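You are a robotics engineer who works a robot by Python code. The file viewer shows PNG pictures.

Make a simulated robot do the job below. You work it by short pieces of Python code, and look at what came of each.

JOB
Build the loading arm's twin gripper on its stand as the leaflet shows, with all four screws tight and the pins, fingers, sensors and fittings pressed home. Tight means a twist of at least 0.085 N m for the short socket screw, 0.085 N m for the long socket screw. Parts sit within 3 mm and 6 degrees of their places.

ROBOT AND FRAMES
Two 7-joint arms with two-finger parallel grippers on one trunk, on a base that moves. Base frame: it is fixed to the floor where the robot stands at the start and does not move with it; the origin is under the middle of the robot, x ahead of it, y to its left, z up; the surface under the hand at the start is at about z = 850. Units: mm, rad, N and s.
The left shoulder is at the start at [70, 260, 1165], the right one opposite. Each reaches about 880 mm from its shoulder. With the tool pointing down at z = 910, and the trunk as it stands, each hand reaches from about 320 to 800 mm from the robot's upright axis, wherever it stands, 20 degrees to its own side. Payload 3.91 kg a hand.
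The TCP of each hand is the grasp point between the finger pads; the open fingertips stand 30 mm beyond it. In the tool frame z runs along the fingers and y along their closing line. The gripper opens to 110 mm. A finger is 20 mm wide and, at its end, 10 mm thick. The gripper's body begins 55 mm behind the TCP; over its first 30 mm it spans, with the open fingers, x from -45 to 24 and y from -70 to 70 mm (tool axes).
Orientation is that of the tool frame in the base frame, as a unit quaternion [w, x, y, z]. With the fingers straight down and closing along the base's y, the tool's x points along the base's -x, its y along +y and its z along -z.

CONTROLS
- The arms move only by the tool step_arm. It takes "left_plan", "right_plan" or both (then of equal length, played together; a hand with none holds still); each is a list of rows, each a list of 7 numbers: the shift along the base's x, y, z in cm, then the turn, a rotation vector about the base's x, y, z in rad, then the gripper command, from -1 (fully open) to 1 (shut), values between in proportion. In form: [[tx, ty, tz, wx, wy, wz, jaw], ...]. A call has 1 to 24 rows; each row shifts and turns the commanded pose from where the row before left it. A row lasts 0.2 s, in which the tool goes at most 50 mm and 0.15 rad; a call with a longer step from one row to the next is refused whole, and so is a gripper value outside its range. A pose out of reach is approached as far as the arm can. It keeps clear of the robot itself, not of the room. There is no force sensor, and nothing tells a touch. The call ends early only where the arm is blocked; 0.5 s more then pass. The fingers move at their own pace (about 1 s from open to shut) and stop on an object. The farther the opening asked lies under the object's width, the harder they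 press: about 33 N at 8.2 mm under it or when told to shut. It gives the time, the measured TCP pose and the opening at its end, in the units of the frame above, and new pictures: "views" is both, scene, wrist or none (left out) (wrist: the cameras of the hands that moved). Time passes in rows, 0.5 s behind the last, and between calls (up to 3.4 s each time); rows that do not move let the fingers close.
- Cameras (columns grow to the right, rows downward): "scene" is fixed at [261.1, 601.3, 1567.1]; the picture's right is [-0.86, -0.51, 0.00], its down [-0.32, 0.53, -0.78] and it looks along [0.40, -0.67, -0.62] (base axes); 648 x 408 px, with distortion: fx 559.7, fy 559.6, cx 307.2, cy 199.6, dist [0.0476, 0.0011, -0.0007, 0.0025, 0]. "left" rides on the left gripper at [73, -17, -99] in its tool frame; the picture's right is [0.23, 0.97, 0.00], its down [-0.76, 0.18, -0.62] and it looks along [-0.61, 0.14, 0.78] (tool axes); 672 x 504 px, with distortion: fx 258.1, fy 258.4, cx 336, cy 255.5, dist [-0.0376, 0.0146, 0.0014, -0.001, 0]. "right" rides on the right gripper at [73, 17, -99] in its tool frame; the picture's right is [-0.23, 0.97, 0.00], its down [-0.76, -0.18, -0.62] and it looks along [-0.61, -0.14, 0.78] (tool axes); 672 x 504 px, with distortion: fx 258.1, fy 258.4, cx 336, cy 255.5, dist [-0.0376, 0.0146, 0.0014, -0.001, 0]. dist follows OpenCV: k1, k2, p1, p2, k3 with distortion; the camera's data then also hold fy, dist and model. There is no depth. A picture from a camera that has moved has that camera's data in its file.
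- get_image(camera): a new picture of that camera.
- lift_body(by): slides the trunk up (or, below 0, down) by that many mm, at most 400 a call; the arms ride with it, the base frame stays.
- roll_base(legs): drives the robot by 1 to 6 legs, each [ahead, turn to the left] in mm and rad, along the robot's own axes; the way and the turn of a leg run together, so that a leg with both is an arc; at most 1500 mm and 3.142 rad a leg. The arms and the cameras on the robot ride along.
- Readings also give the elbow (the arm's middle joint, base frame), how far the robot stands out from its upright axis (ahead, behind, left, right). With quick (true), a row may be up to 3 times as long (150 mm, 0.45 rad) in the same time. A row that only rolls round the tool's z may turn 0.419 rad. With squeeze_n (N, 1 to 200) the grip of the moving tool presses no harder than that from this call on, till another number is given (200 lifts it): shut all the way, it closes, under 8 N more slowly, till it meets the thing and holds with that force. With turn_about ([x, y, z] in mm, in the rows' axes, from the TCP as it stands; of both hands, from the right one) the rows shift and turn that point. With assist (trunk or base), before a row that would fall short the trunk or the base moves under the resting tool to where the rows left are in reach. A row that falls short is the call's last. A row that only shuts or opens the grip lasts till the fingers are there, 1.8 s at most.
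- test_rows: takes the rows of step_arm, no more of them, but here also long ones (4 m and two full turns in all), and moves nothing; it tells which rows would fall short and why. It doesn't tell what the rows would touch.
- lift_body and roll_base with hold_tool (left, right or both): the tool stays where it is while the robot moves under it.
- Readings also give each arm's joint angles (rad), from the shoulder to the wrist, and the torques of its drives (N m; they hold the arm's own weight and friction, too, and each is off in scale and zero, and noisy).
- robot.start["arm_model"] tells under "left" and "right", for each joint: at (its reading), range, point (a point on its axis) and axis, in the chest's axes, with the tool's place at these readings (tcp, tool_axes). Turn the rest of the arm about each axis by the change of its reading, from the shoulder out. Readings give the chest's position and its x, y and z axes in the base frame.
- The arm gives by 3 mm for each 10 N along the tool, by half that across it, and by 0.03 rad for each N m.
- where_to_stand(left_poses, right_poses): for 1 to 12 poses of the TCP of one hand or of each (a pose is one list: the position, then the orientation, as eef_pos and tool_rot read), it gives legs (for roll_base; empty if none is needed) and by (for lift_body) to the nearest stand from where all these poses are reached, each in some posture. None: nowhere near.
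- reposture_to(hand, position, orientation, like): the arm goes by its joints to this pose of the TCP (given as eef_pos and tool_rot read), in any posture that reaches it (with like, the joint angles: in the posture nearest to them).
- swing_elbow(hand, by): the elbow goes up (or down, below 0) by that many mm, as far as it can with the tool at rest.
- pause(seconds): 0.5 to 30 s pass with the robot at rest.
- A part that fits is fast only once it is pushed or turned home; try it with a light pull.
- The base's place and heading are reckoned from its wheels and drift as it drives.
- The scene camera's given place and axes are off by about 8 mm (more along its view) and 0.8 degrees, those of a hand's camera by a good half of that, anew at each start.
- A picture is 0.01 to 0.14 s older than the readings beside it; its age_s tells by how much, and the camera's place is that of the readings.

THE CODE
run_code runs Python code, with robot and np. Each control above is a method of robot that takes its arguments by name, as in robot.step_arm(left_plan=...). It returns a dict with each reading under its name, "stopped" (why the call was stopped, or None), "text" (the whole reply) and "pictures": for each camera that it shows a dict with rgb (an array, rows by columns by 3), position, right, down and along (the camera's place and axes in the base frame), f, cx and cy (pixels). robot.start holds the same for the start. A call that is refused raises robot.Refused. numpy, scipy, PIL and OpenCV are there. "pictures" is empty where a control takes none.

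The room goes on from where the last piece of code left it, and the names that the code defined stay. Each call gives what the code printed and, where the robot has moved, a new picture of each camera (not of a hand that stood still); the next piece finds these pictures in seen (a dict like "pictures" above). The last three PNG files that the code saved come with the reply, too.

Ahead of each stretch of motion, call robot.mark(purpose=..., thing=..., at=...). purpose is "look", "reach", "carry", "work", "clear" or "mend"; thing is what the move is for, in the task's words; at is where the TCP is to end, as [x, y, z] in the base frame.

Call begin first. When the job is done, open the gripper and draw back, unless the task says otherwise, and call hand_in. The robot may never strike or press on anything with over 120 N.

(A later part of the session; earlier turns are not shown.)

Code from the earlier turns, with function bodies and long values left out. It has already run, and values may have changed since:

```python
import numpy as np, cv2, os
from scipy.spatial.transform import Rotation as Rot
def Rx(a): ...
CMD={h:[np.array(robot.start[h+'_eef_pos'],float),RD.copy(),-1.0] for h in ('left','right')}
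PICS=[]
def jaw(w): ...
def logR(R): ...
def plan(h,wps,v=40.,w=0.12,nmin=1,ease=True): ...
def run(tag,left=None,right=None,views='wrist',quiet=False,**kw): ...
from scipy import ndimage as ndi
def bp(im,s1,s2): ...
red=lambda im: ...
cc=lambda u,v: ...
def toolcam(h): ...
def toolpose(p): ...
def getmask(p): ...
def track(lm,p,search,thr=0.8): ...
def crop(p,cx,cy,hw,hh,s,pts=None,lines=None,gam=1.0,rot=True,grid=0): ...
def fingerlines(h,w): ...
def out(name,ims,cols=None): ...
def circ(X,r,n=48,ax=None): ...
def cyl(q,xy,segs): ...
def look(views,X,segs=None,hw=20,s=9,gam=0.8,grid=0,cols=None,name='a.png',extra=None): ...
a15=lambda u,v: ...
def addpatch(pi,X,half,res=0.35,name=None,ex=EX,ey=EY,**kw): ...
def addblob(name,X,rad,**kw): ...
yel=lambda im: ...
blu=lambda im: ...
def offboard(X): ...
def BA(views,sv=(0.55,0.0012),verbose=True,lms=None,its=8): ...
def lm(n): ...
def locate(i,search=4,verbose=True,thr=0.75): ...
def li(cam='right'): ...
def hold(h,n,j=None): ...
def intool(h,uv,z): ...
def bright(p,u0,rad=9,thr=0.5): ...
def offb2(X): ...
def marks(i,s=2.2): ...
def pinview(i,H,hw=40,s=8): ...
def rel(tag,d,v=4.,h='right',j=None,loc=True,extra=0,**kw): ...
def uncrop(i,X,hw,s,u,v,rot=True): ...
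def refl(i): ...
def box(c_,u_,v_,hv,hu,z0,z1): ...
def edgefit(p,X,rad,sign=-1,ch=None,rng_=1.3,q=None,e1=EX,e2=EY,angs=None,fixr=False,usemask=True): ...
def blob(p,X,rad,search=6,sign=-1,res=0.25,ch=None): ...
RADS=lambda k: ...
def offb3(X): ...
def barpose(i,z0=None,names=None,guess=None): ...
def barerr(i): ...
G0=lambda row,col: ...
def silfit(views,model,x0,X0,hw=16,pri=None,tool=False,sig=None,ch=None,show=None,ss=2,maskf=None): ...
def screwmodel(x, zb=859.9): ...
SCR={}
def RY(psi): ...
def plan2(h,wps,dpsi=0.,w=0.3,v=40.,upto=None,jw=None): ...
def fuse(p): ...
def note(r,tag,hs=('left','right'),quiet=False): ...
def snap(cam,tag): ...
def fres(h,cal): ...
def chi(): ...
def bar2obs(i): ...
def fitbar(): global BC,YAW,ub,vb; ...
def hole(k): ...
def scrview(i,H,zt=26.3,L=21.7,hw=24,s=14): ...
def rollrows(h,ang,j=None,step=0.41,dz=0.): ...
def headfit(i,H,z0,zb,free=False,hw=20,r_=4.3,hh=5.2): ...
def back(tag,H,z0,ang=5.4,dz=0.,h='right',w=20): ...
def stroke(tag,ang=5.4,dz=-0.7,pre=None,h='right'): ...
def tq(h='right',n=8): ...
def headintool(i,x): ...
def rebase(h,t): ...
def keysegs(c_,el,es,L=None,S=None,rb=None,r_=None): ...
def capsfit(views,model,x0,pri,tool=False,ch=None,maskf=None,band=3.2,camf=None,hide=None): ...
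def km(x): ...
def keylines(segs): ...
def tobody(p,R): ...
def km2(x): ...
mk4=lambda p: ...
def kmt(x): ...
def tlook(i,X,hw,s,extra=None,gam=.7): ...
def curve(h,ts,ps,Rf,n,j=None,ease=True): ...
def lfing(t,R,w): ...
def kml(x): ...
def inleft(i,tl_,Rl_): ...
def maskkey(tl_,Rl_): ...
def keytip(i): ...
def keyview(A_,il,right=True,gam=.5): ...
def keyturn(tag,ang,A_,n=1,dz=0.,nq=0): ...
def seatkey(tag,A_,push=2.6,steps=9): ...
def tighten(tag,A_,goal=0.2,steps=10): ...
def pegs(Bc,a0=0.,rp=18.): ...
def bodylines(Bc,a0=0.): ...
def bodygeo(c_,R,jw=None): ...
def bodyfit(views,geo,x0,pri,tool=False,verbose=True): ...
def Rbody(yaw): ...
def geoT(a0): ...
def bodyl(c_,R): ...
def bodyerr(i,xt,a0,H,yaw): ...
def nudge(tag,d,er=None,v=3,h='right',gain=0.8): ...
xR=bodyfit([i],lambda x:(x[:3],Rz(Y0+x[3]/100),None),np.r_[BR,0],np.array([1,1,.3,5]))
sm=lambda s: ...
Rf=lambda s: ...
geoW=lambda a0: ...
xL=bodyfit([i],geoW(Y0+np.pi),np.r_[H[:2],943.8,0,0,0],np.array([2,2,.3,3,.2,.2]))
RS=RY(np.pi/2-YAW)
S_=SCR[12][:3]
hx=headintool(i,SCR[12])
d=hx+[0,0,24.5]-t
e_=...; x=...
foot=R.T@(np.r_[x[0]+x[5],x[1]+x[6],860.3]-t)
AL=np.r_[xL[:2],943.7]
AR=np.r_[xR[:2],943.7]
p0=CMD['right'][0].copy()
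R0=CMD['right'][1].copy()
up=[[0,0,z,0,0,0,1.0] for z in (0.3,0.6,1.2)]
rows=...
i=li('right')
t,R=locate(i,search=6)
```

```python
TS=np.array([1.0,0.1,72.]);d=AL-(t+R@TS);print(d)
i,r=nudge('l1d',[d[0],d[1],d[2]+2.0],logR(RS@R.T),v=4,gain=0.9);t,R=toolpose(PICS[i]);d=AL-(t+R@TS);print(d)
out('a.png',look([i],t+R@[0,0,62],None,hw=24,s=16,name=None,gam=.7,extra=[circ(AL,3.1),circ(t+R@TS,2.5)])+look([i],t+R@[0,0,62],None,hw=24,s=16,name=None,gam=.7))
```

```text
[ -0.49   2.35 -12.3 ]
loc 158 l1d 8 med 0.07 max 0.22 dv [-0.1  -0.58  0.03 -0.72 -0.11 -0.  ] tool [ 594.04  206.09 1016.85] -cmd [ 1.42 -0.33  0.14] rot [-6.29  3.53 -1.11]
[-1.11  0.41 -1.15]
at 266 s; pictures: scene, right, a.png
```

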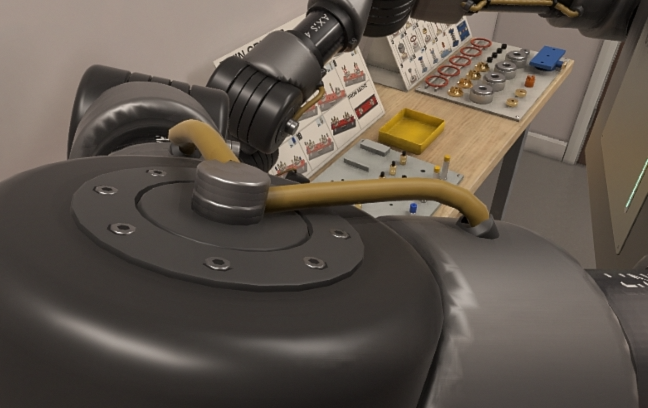

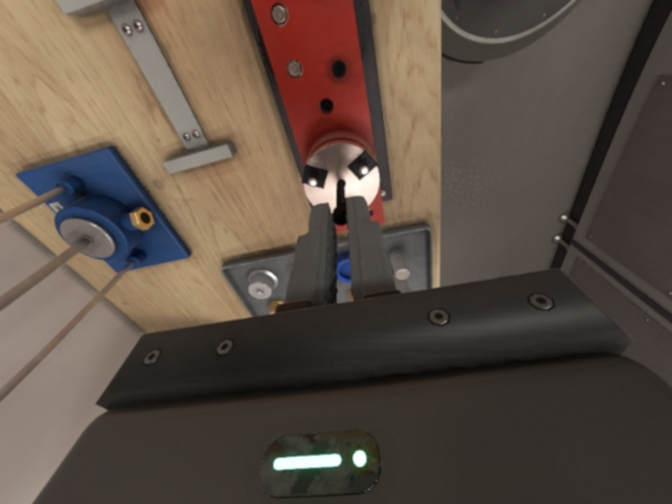

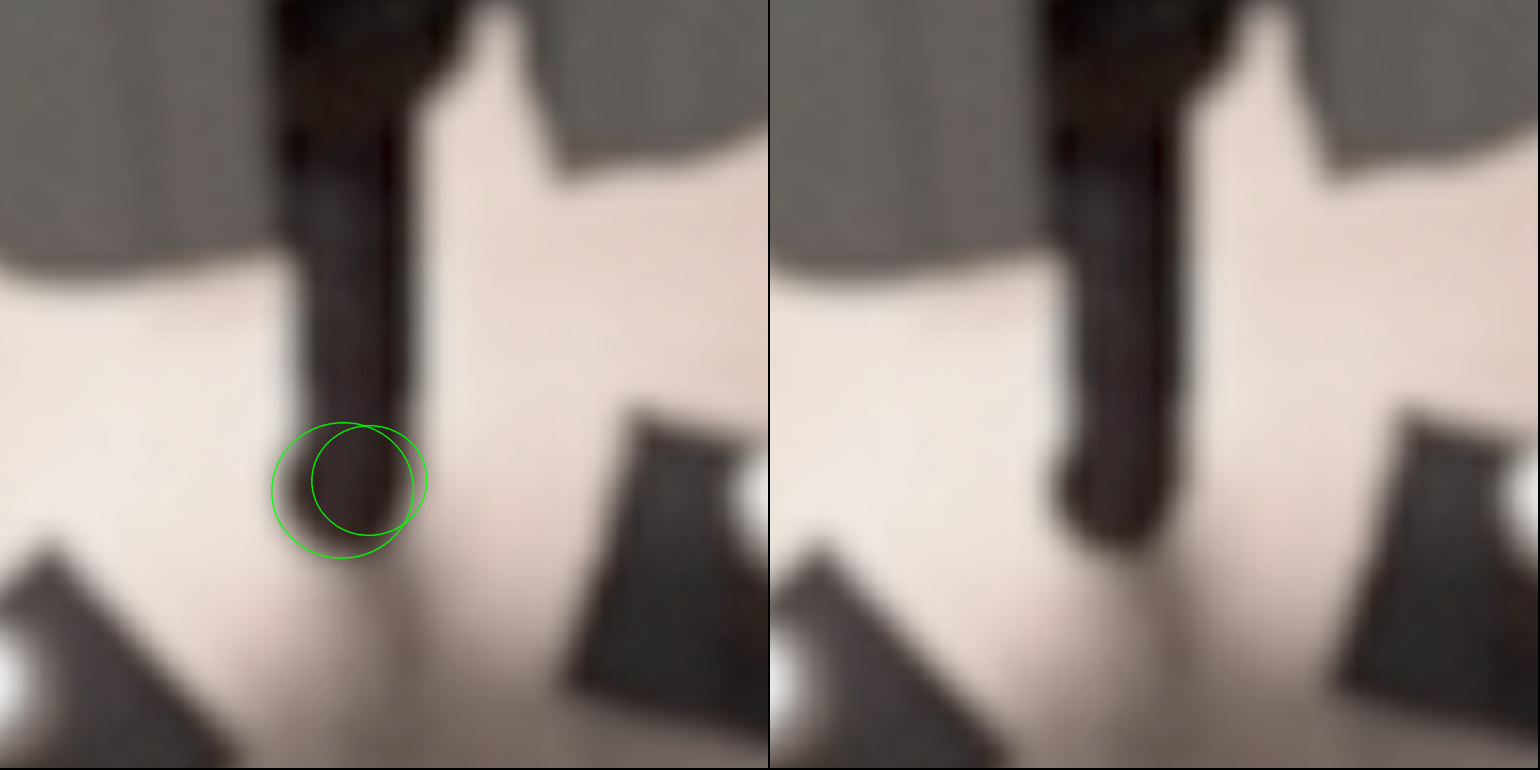

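```python
TS=np.array([1.0,0.5,72.]);d=AL-(t+R@TS);print(d)
p0=CMD['right'][0].copy()
r=run('l1e',right=plan('right',[(p0+[d[0],d[1],0],None,None,1.0),(p0+[d[0],d[1],-5],None,None,2.0)],ease=False),quiet=True)
i=li('right');t,R=locate(i);d=AL-(t+R@TS);print(d,r['right_joint torques'])
out('a.png',look([i],t+R@[0,0,62],None,hw=24,s=16,name=None,gam=.7,extra=[circ(AL,3.1),circ(t+R@TS,2.5)])+look([i],t+R@[0,0,62],None,hw=24,s=16,name=None,gam=.7))
```

```text
[-0.71  0.37 -1.15]
loc 159 l1e 7 med 0.05 max 0.22 dv [ 0.33  0.29  0.23  0.48 -0.47 -0.11] tool [ 592.75  206.7  1012.  ] -cmd [ 0.84 -0.09  0.3 ] rot [-6.36  3.01 -1.59]
[ 0.54 -0.23  3.7 ] [23.25, 4.3, 5.72, -2.05, 0.05, 0.03, -0.16]
at 267 s; pictures: scene, right, a.png
```

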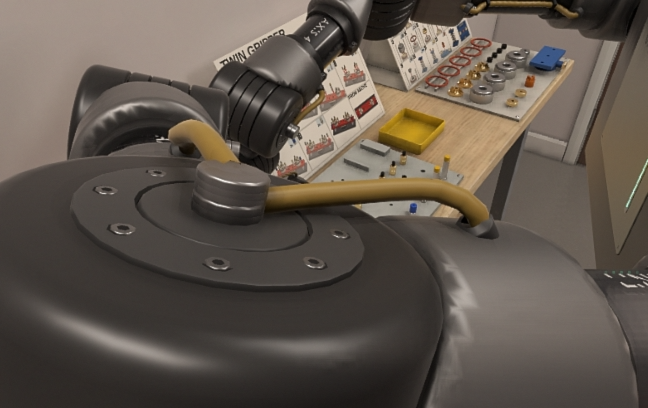

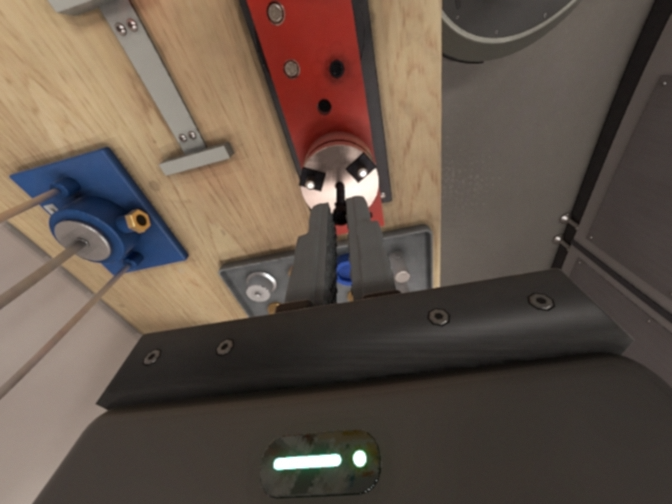

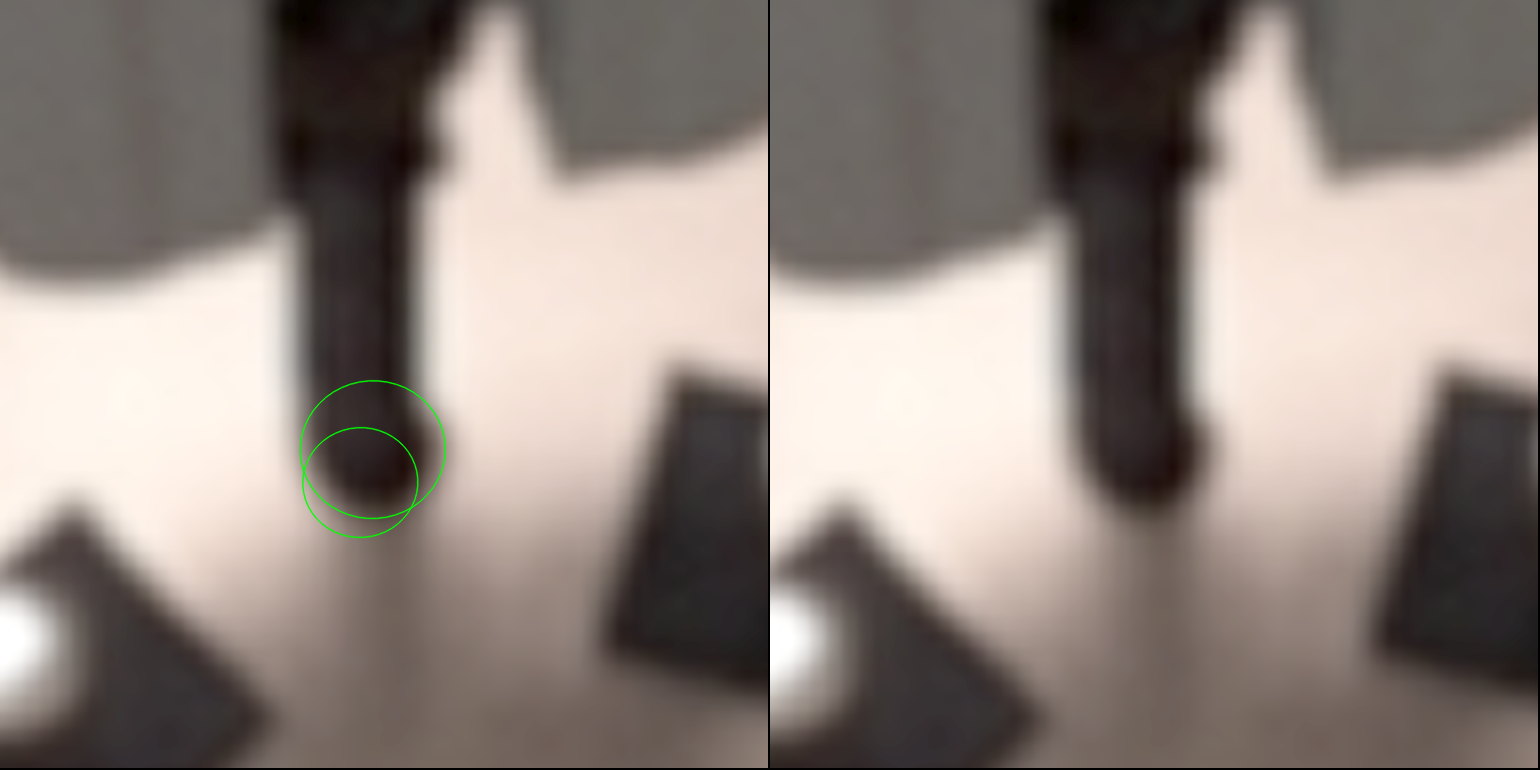

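```python
p0=CMD['right'][0].copy()
r=run('l1f',right=plan('right',[(p0+[0.3,-0.2,989.3-t[2]],None,None,5.0)]),quiet=True)
i=li('right');t,R=locate(i);d=AL-(t+R@TS);print(d,r['right_joint torques'])
if abs(t[2]-989.3)<1.3:
    robot.mark(purpose='clear',thing='long socket screw',at=[float(t[0]),float(t[1]),1005.])
    r=run('l1r',right=[[0,0,0,0,0,0,jaw(22)],[0,0,0.5,0,0,0,jaw(22)],[0,0,1.0,0,0,0,jaw(22)]],quiet=True)
    i=li('right');t,R=locate(i)
    print(headfit(i,AL,954,943.7),headfit(i,AL,954,943.7,free=True))
out('a.png',look([i],AL+[0,0,6],None,hw=30,s=13,name=None,gam=.7,extra=[circ(AL,3.1),circ(AL+[0,0,10],4.4)])+look([i],AL+[0,0,6],None,hw=30,s=13,name=None,gam=.7))
```

```text
loc 160 l1f 6 med 0.10 max 0.18 dv [-0.73 -0.04 -0.24 -0.49  0.56  0.87] tool [592.93 206.18 990.37] -cmd [ 0.72 -0.41  1.36] rot [-5.2   2.98 -1.34]
[ 0.36  0.2  25.33] [22.81, 3.5, 5.08, -2.32, 0.1, 0.13, -0.25]
loc 161 l1r 6 med 0.09 max 0.22 dv [ 0.07 -0.05  0.07 -0.05 -0.15  0.23] tool [ 593.3   207.48 1004.17] -cmd [1.09 0.89 0.17] rot [-4.74  2.45 -0.86]
(array([954.45]), np.float64(5.08)) (array([963.12, 591.57, 201.42]), np.float64(3.31))
at 270 s; pictures: scene, right, a.png
```

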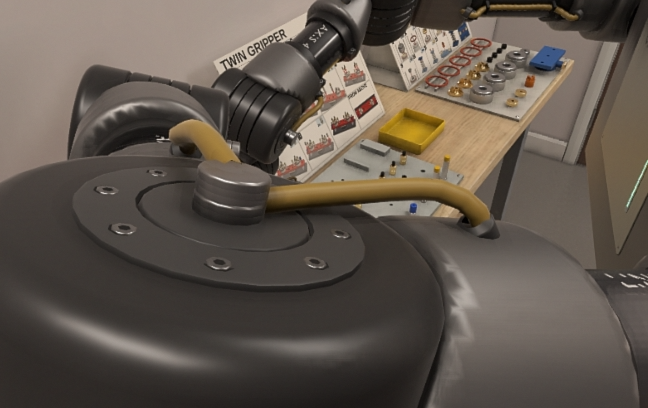

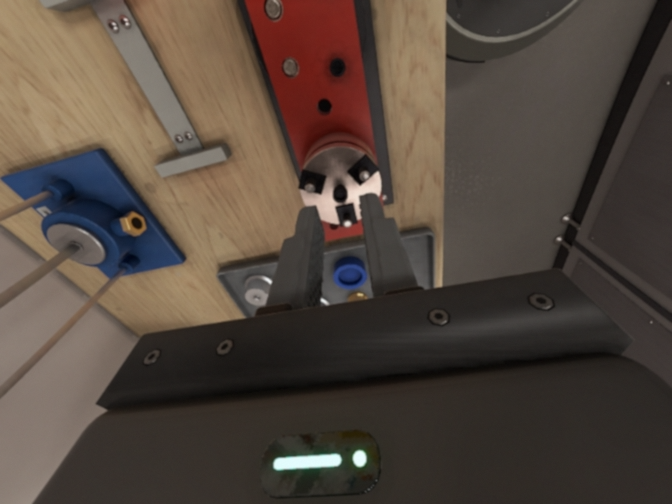

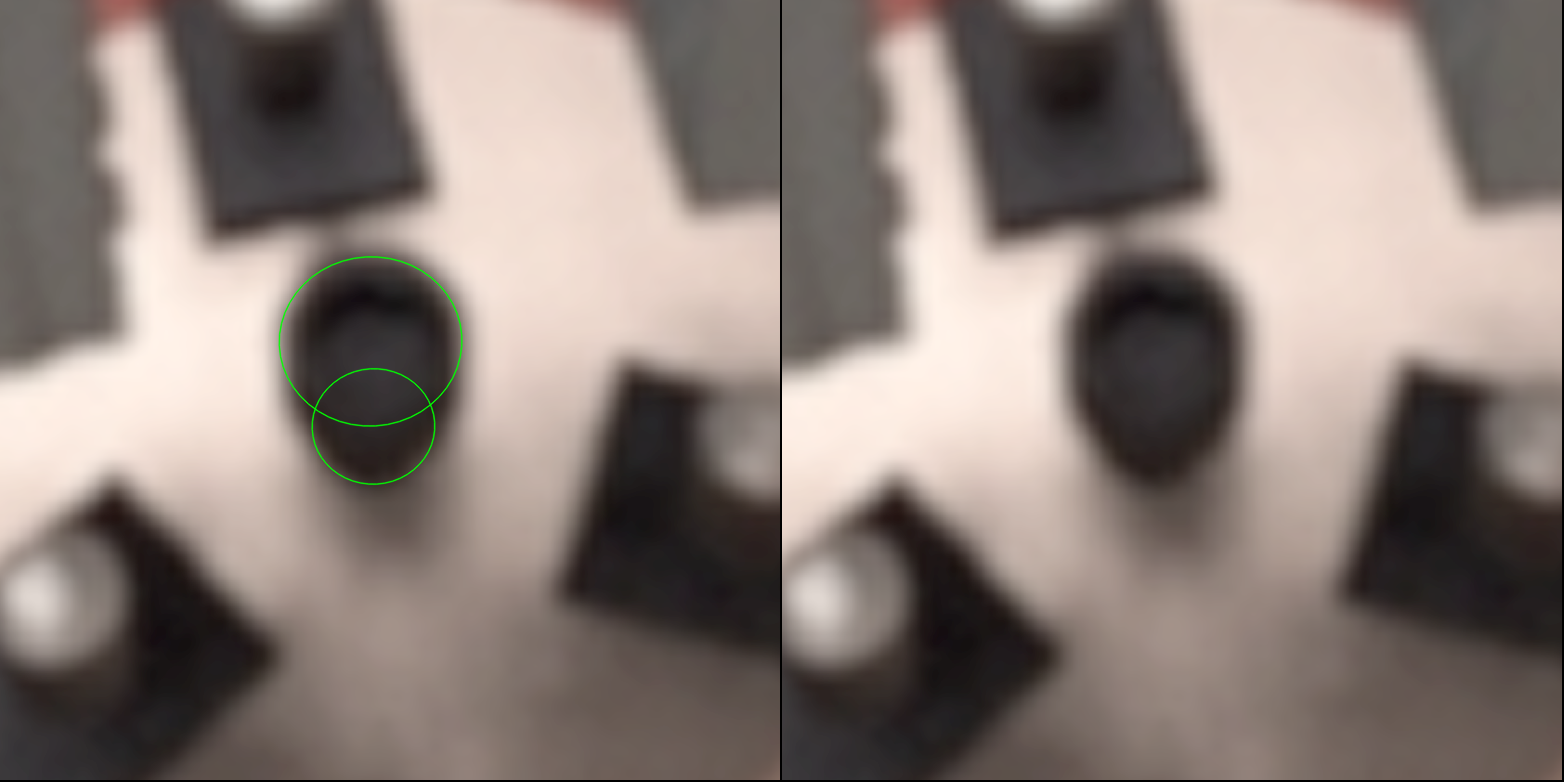

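```python
rebase('right',t);CMD['right'][1]=R
S_=SCR[13][:3].copy();p0=CMD['right'][0].copy();R0=R.copy();er=logR(RS@R0.T)
robot.mark(purpose='reach',thing='second long socket screw',at=[float(S_[0]),float(S_[1]),926.5])
rows=curve('right',[0,.42,.8,1],[p0,[577,20,1004],[558,-205,985],[S_[0]-0.3,S_[1]+1.5,940]],lambda s:Rot.from_rotvec(er*s).as_matrix()@R0,13,j=jaw(22))
r=run('l2a',right=rows,quick=True)
i=li('right');t,R=locate(i,search=6)
hx=headintool(i,SCR[13]);out('a.png',[marks(i)])
```

```text
right max step 6.06 0.0
l2a right cmd [ 554.1 -249.1  940. ] d [-0.2 -2.   0.4] dr(mrad) [-4.  2. -3.] w 22.3 q [ 1.67  0.93 -2.17  2.17 -1.1  -0.23  1.48] camd [ 0.67 -2.65 -0.4 ]
loc 162 l2a 8 med 0.07 max 0.90 dv [-0.6  -0.23  0.3   0.89  0.48  0.42] tool [ 553.7  -251.77  940.22] -cmd [-0.41 -2.63  0.22] rot [-2.74  2.   -2.68]
[ 554.45 -251.01  902.49    4.5     5.31    0.17   -0.49] 0.9 head in tool [-0.93 -0.74 37.73]
at 273 s; pictures: scene, right, a.png
```

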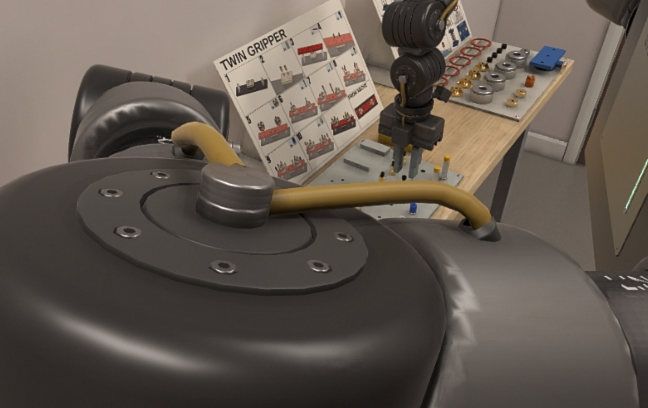

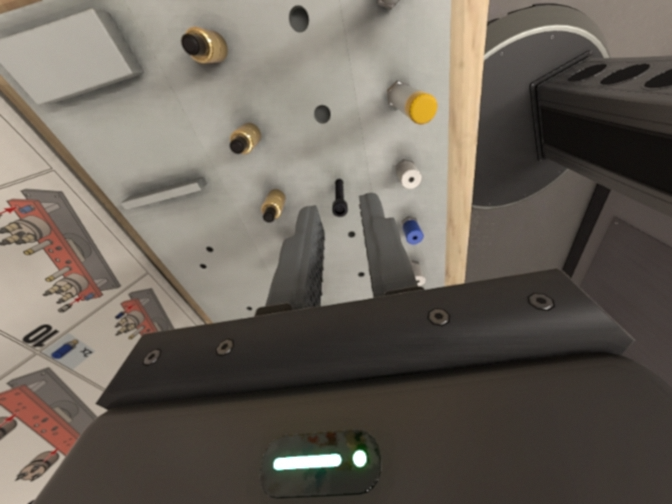

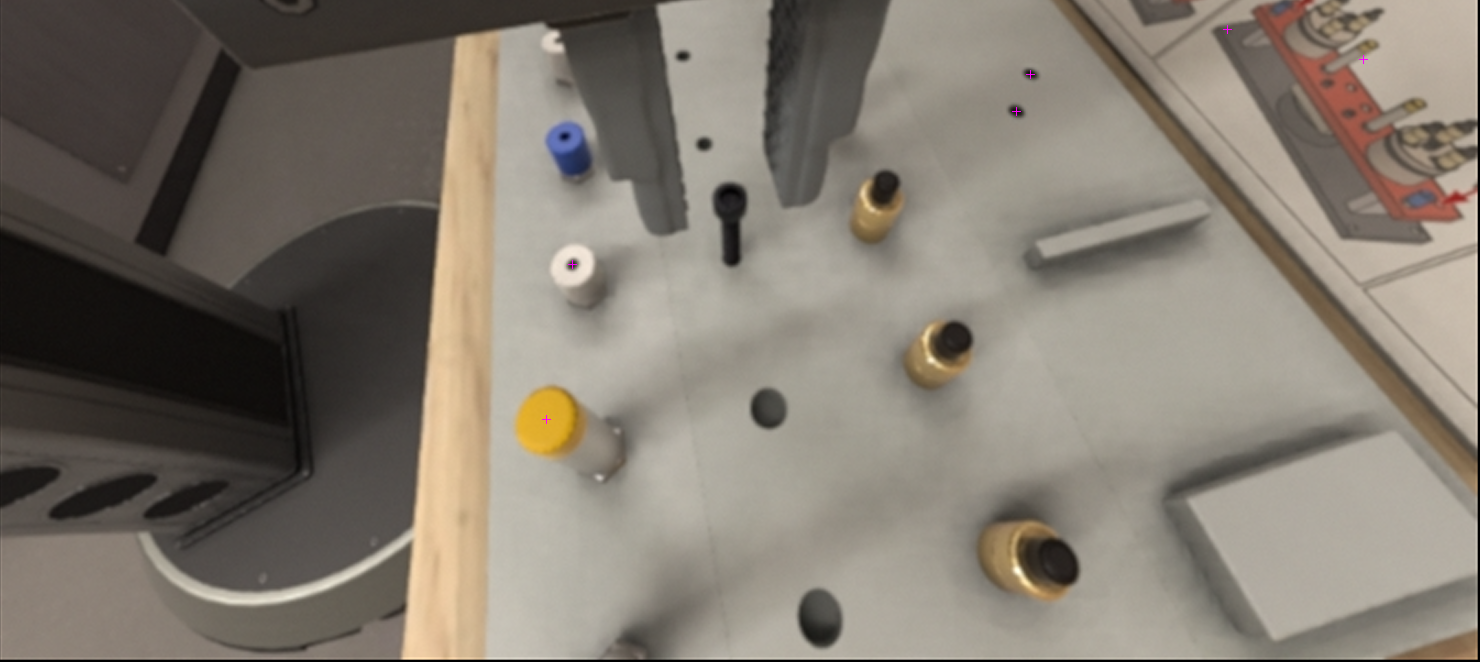

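```python
d=hx+[0,0,24.7]-t;p0=CMD['right'][0].copy()
r=run('l2b',right=plan('right',[(p0+[d[0],d[1],d[2]*.5],Rot.from_rotvec(logR(RS@R.T)).as_matrix()@CMD['right'][1],jaw(16),4),(p0+d,None,None,4)],ease=False),quiet=True)
i=li('right');t,R=locate(i);hx=headintool(i,SCR[13])
```

```text
loc 163 l2b 5 med 0.08 max 0.10 dv [-0.49 -1.13 -0.16 -0.71  0.48 -0.87] tool [ 555.13 -249.47  927.32] -cmd [ 0.26 -1.09  0.36] rot [-1.36 -3.96 -6.68]
[ 554.45 -250.86  902.49    4.56    5.34   -0.08   -0.47] 0.91 head in tool [ 1.49  0.69 24.83]
at 274 s; pictures: scene, right
```

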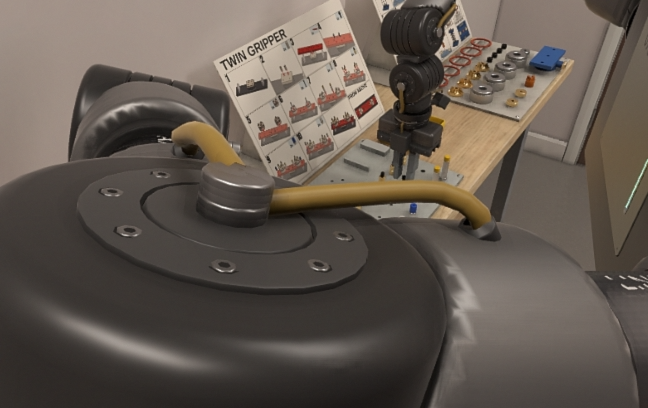

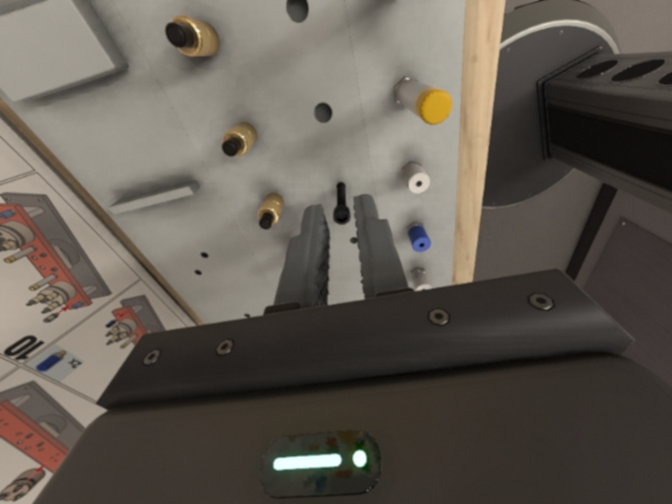

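```python
d=hx+[0,0,24.7]-t
rows=[[float(d[0]*0.05),float(d[1]*0.05),0,0,0,0,jaw(16)],[0,0,0,0,0,0,1.0]]
r=run('l2g',right=rows);i=li('right');t,R=locate(i)
x,e_=silfit([i],screwmodel,SCR[13],SCR[13][:3]-[0,0,15],hw=30,pri=np.array([3,3,.1,.05,.05,1.5,1.5]),maskf=lambda p:ndi.binary_dilation(getmask(p),iterations=4));print(x,e_,R.T@(x[:3]-t))
foot=R.T@(np.r_[x[0]+x[5],x[1]+x[6],860.3]-t);print('foot in tool',foot)
```

```text
l2g right cmd [ 554.5 -249.1  927. ] d [ 0.5 -0.7  0.2] dr(mrad) [-0. -4.  2.] w 8.2 q [ 1.64  0.92 -2.17  2.15 -1.07 -0.26  1.45] camd [-0.03  0.02  0.18]
loc 164 l2g 6 med 0.06 max 0.08 dv [-0.4  -0.54  0.24 -0.15 -0.06 -0.66] tool [ 554.45 -249.96  927.44] -cmd [-0.08 -0.89  0.47] rot [-0.29 -3.91  2.55]
[ 554.08 -251.42  902.47    4.59    5.31    0.48    0.33] 0.97 [ 1.56  0.39 24.96]
foot in tool [ 1.32  0.17 67.13]
at 275 s; pictures: scene, right
```

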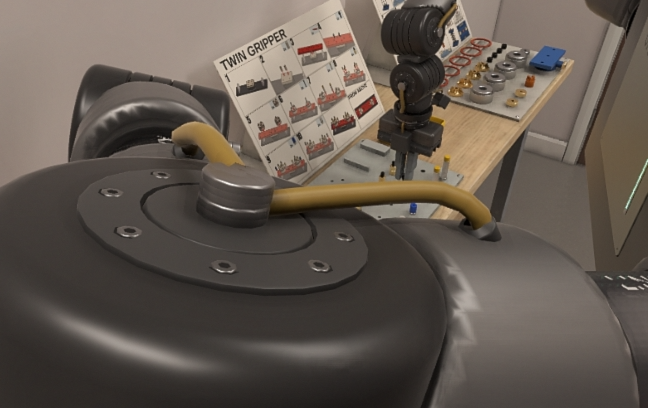

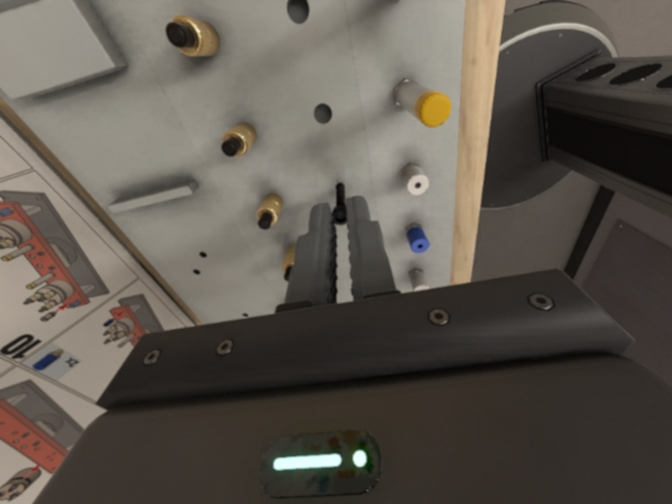

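```python
TS=np.array([1.3,0.3,72.])
robot.mark(purpose='carry',thing='second long socket screw',at=[float(AR[0]),float(AR[1]),989.])
p0=CMD['right'][0].copy();R0=CMD['right'][1].copy()
up=[[0,0,z,0,0,0,1.0] for z in (0.3,0.6,1.2)]
CMD['right'][0]=p0+[0,0,21]
rows=up+curve('right',[0,.22,.55,.85,1],[p0+[0,0,21],[557,-225,1005],[567,-90,1043],[576,22,1042],[AR[0],AR[1]+1.8,1025]],lambda s:R0,10)
CMD['right'][0]=p0
r=run('l2c',right=rows,quick=True)
i=li('right');lm('BodyR')['until']=i-1;t,R=locate(i,search=6);d=AR-(t+R@TS);print(d)
def scr2(i,A_):
    t,R=toolpose(PICS[i]);out('a.png',look([i],t+R@[0,0,62],None,hw=24,s=16,name=None,gam=.7,extra=[circ(A_,3.1),circ(t+R@TS,2.5)])+look([i],t+R@[0,0,62],None,hw=24,s=16,name=None,gam=.7))
scr2(i,AR)
```

```text
right max step 5.86 0.0
l2c right cmd [ 578.    39.8 1025. ] d [-1.5 -0.5 -1. ] dr(mrad) [3. 2. 2.] w 8.2 q [ 1.78  0.17 -1.95  1.84 -1.18  0.11  1.96] camd [-0.67 -1.16 -0.16]
loc 165 l2c 24 med 0.10 max 0.25 dv [ 0.31 -0.31  0.15  0.45  0.96 -0.06] tool [ 577.08   38.81 1024.65] -cmd [-0.88 -1.   -0.35] rot [2.78 1.78 1.85]
[ 1.28  0.07 -8.94]
at 278 s; pictures: scene, right, a.png
```

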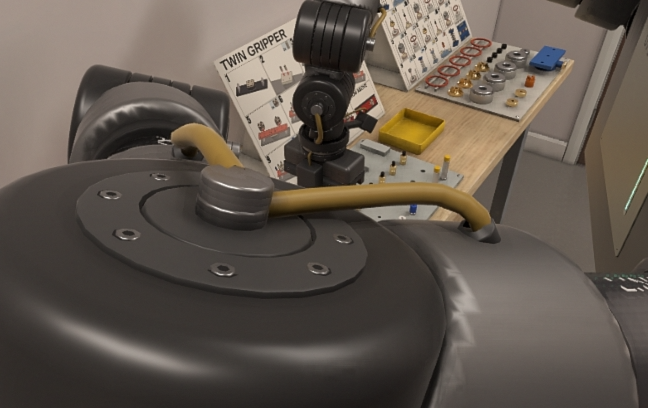

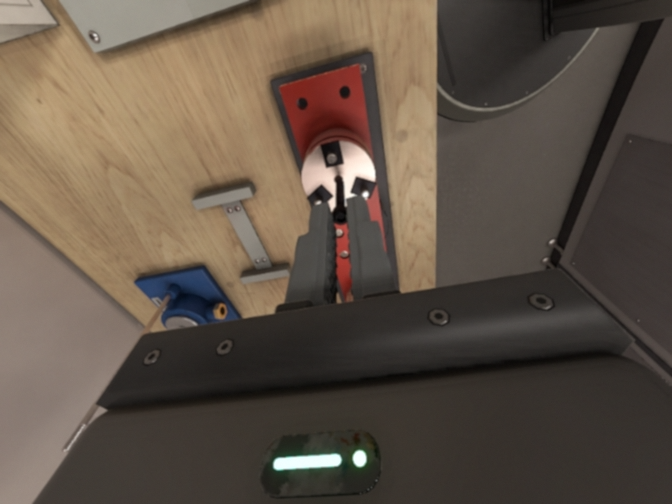

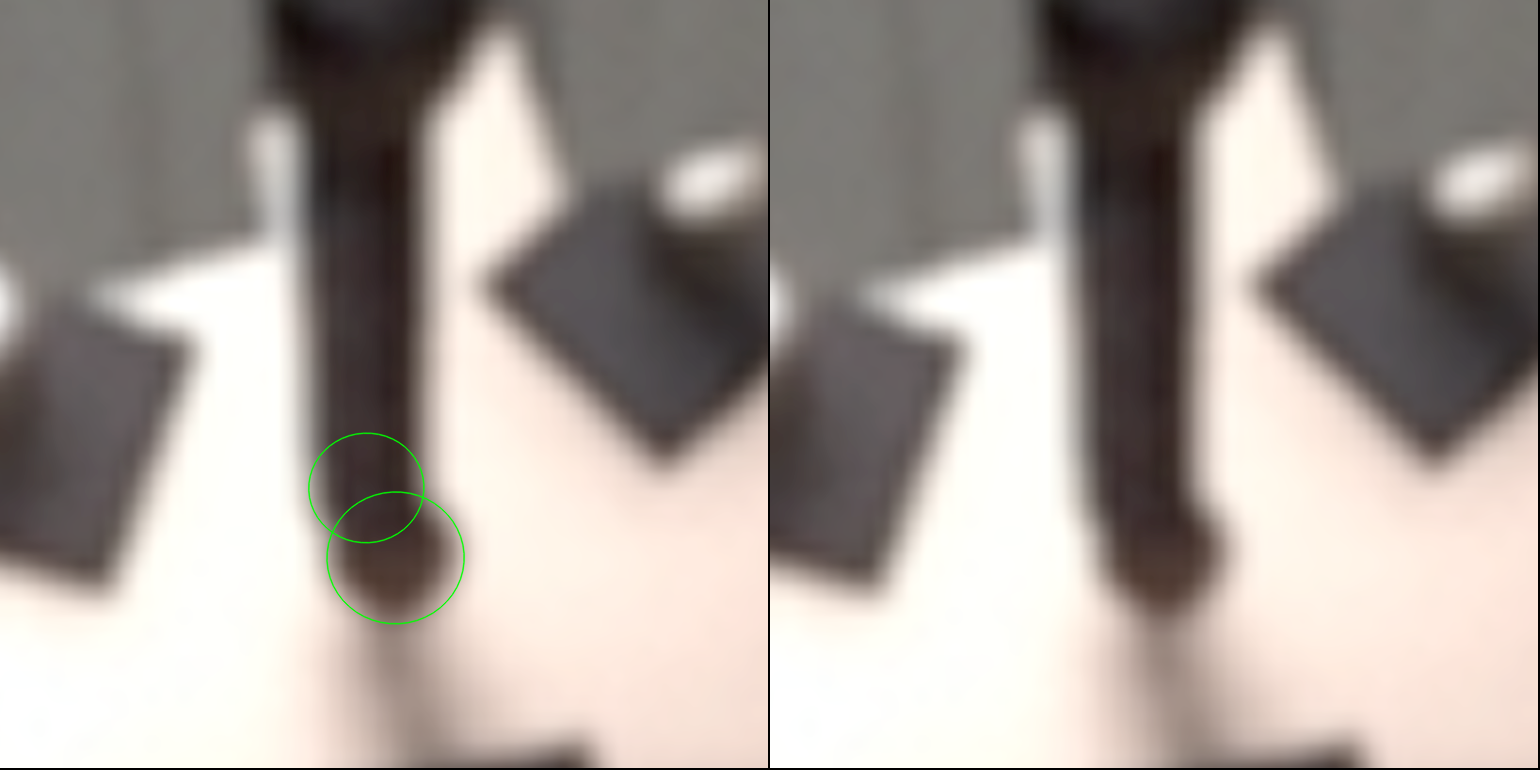

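```python
TS=np.array([1.3,0.2,72.]);d=AR-(t+R@TS)
i,r=nudge('l2d',[d[0],d[1],d[2]+1.5],None,v=3,gain=0.85);t,R=toolpose(PICS[i]);d=AR-(t+R@TS);print(d);scr2(i,AR)
```

```text
loc 166 l2d 23 med 0.11 max 0.21 dv [-0.65 -0.23 -0.33  0.1   0.86 -0.11] tool [ 579.6    38.53 1018.66] -cmd [ 0.64 -1.34  1.1 ] rot [2.68 2.14 2.24]
[-1.32  0.36 -2.95]
at 279 s; pictures: scene, right, a.png
```

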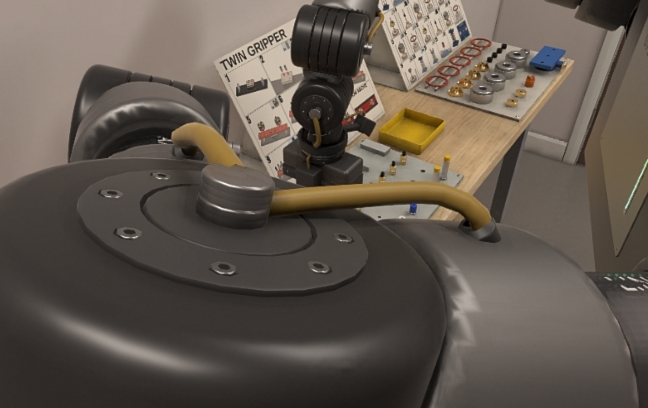

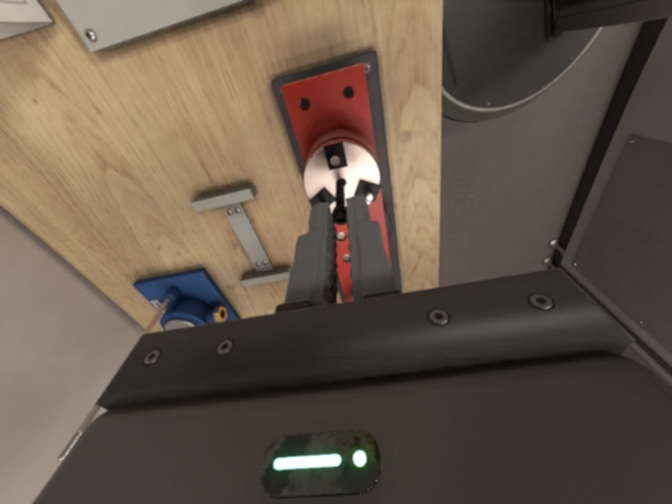

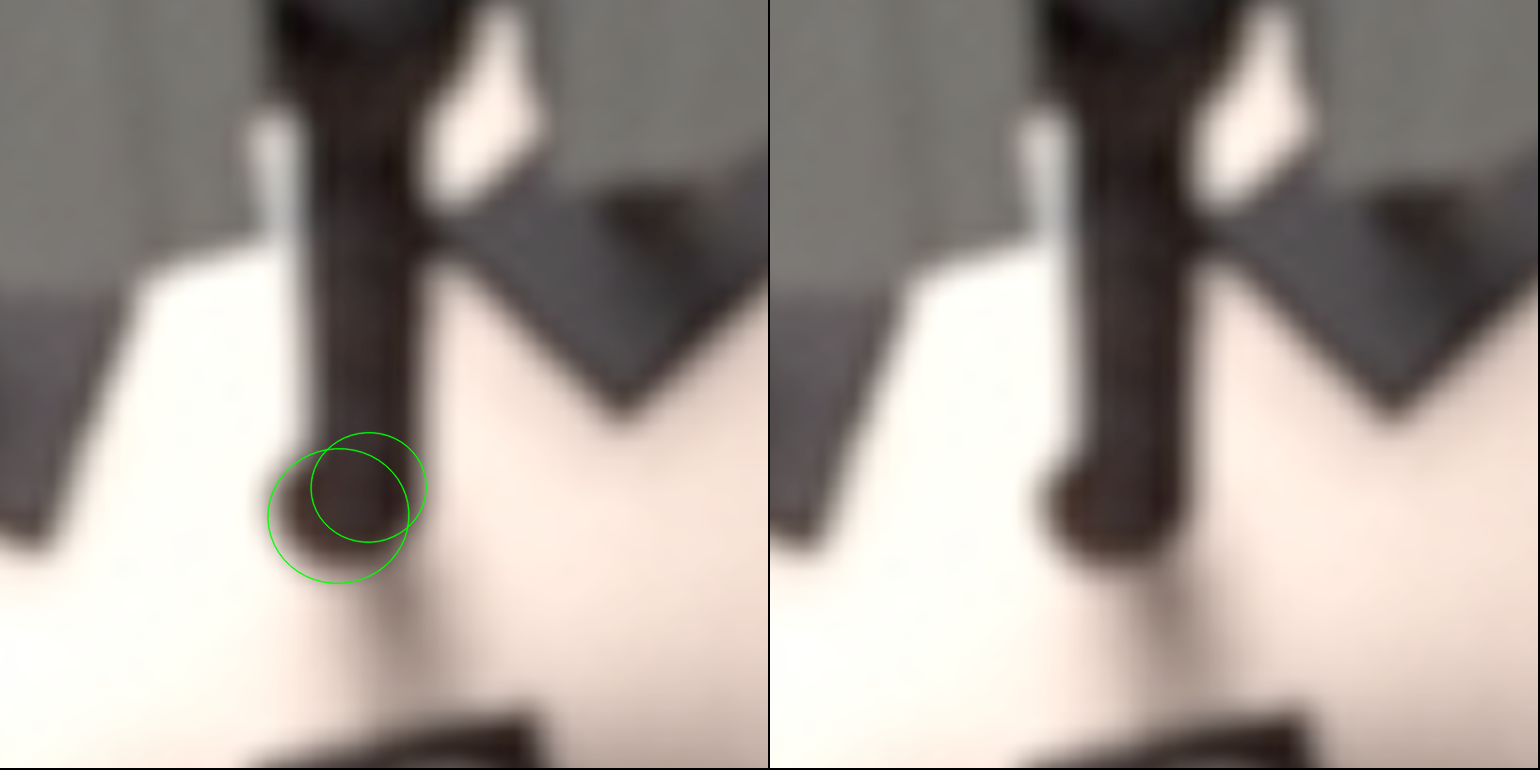

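```python
p0=CMD['right'][0].copy()
r=run('l2e',right=plan('right',[(p0+[d[0]*.6,d[1]*.6,-0.8],None,None,1.0),(p0+[d[0]*.6,d[1]*.6,-5.5],None,None,2.0)],ease=False),quiet=True)
i=li('right');t,R=locate(i);d=AR-(t+R@TS);print(d,r['right_joint torques']);scr2(i,AR)
```

```text
loc 167 l2e 23 med 0.09 max 0.20 dv [ 0.38  0.26  0.91  0.52 -0.3  -0.22] tool [ 576.94   39.   1013.01] -cmd [-1.24 -1.09  0.95] rot [3.23 0.22 1.72]
[ 1.21 -0.14  2.7 ] [22.55, 3.61, 6.61, -0.56, 0.07, 0.21, -0.14]
at 280 s; pictures: scene, right, a.png
```

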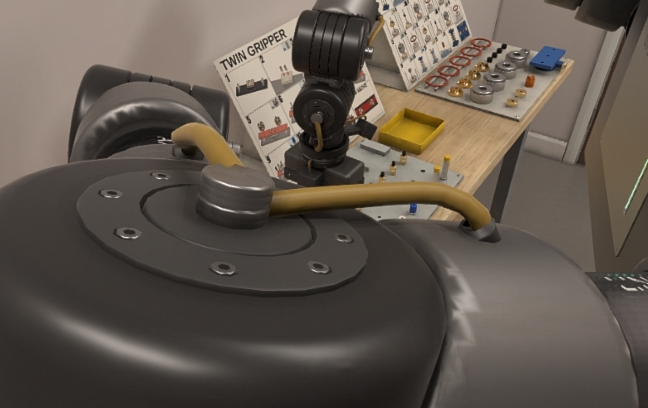

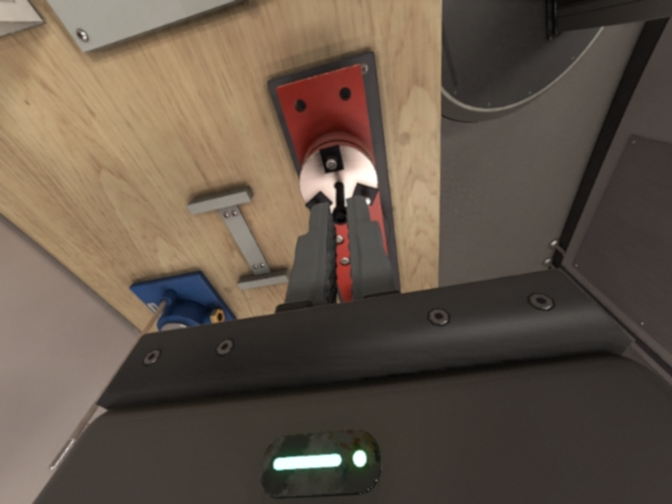

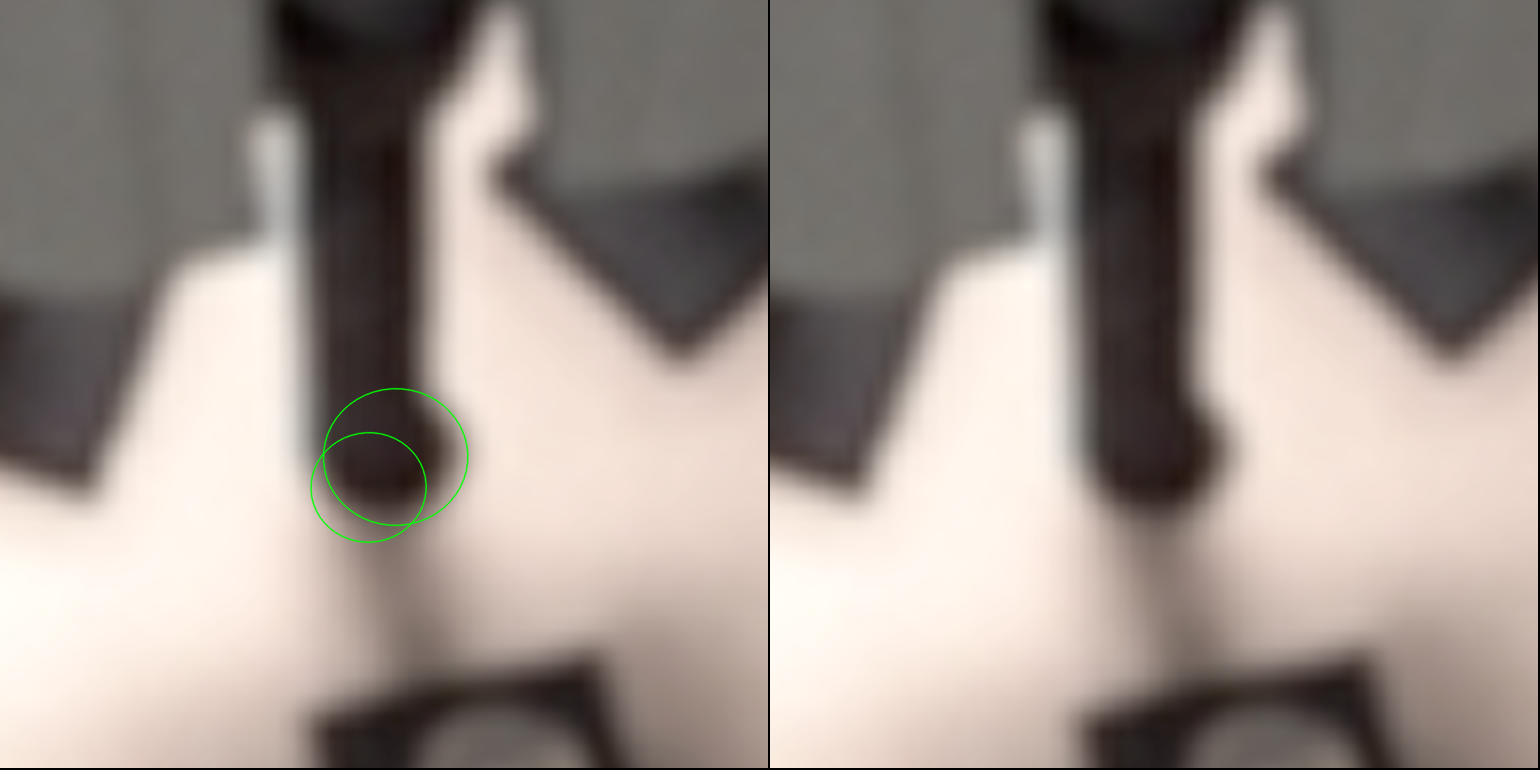

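```python
p0=CMD['right'][0].copy()
r=run('l2f',right=plan('right',[(p0+[0.4,0,-2],None,None,2.0),(p0+[0.4,0,989.3-t[2]],None,None,5.0)]),quiet=True)
i=li('right');t,R=locate(i);d=AR-(t+R@TS);print(d,r['right_joint torques'])
if abs(t[2]-989.3)<1.5:
    robot.mark(purpose='clear',thing='second long socket screw',at=[float(t[0]),float(t[1]),1005.])
    r=run('l2r',right=[[0,0,0,0,0,0,jaw(22)],[0,0,0.5,0,0,0,jaw(22)],[0,0,1.0,0,0,0,jaw(22)]],quiet=True)
    i=li('right');t,R=locate(i)
    print(headfit(i,AR,954,943.7))
out('a.png',look([i],AR+[0,0,6],None,hw=30,s=13,name=None,gam=.7,extra=[circ(AR,3.1),circ(AR+[0,0,10.7],4.4)])+look([i],AR+[0,0,6],None,hw=30,s=13,name=None,gam=.7))
```

```text
loc 168 l2f 23 med 0.10 max 0.24 dv [ 0.57 -0.08 -0.36  0.2   0.47 -0.9 ] tool [578.51  38.56 988.9 ] -cmd [-0.06 -1.53  0.55] rot [3.01 2.08 1.73]
[-0.24  0.31 26.81] [22.87, 3.21, 6.64, -0.59, 0.1, -0.08, -0.22]
loc 169 l2r 21 med 0.10 max 0.26 dv [-0.28  0.29  0.18  1.24  0.71  0.19] tool [ 578.51   40.09 1003.68] -cmd [-0.06  0.    0.33] rot [2.14 1.8  2.22]
(array([954.62]), np.float64(2.4))
at 283 s; pictures: scene, right, a.png
```

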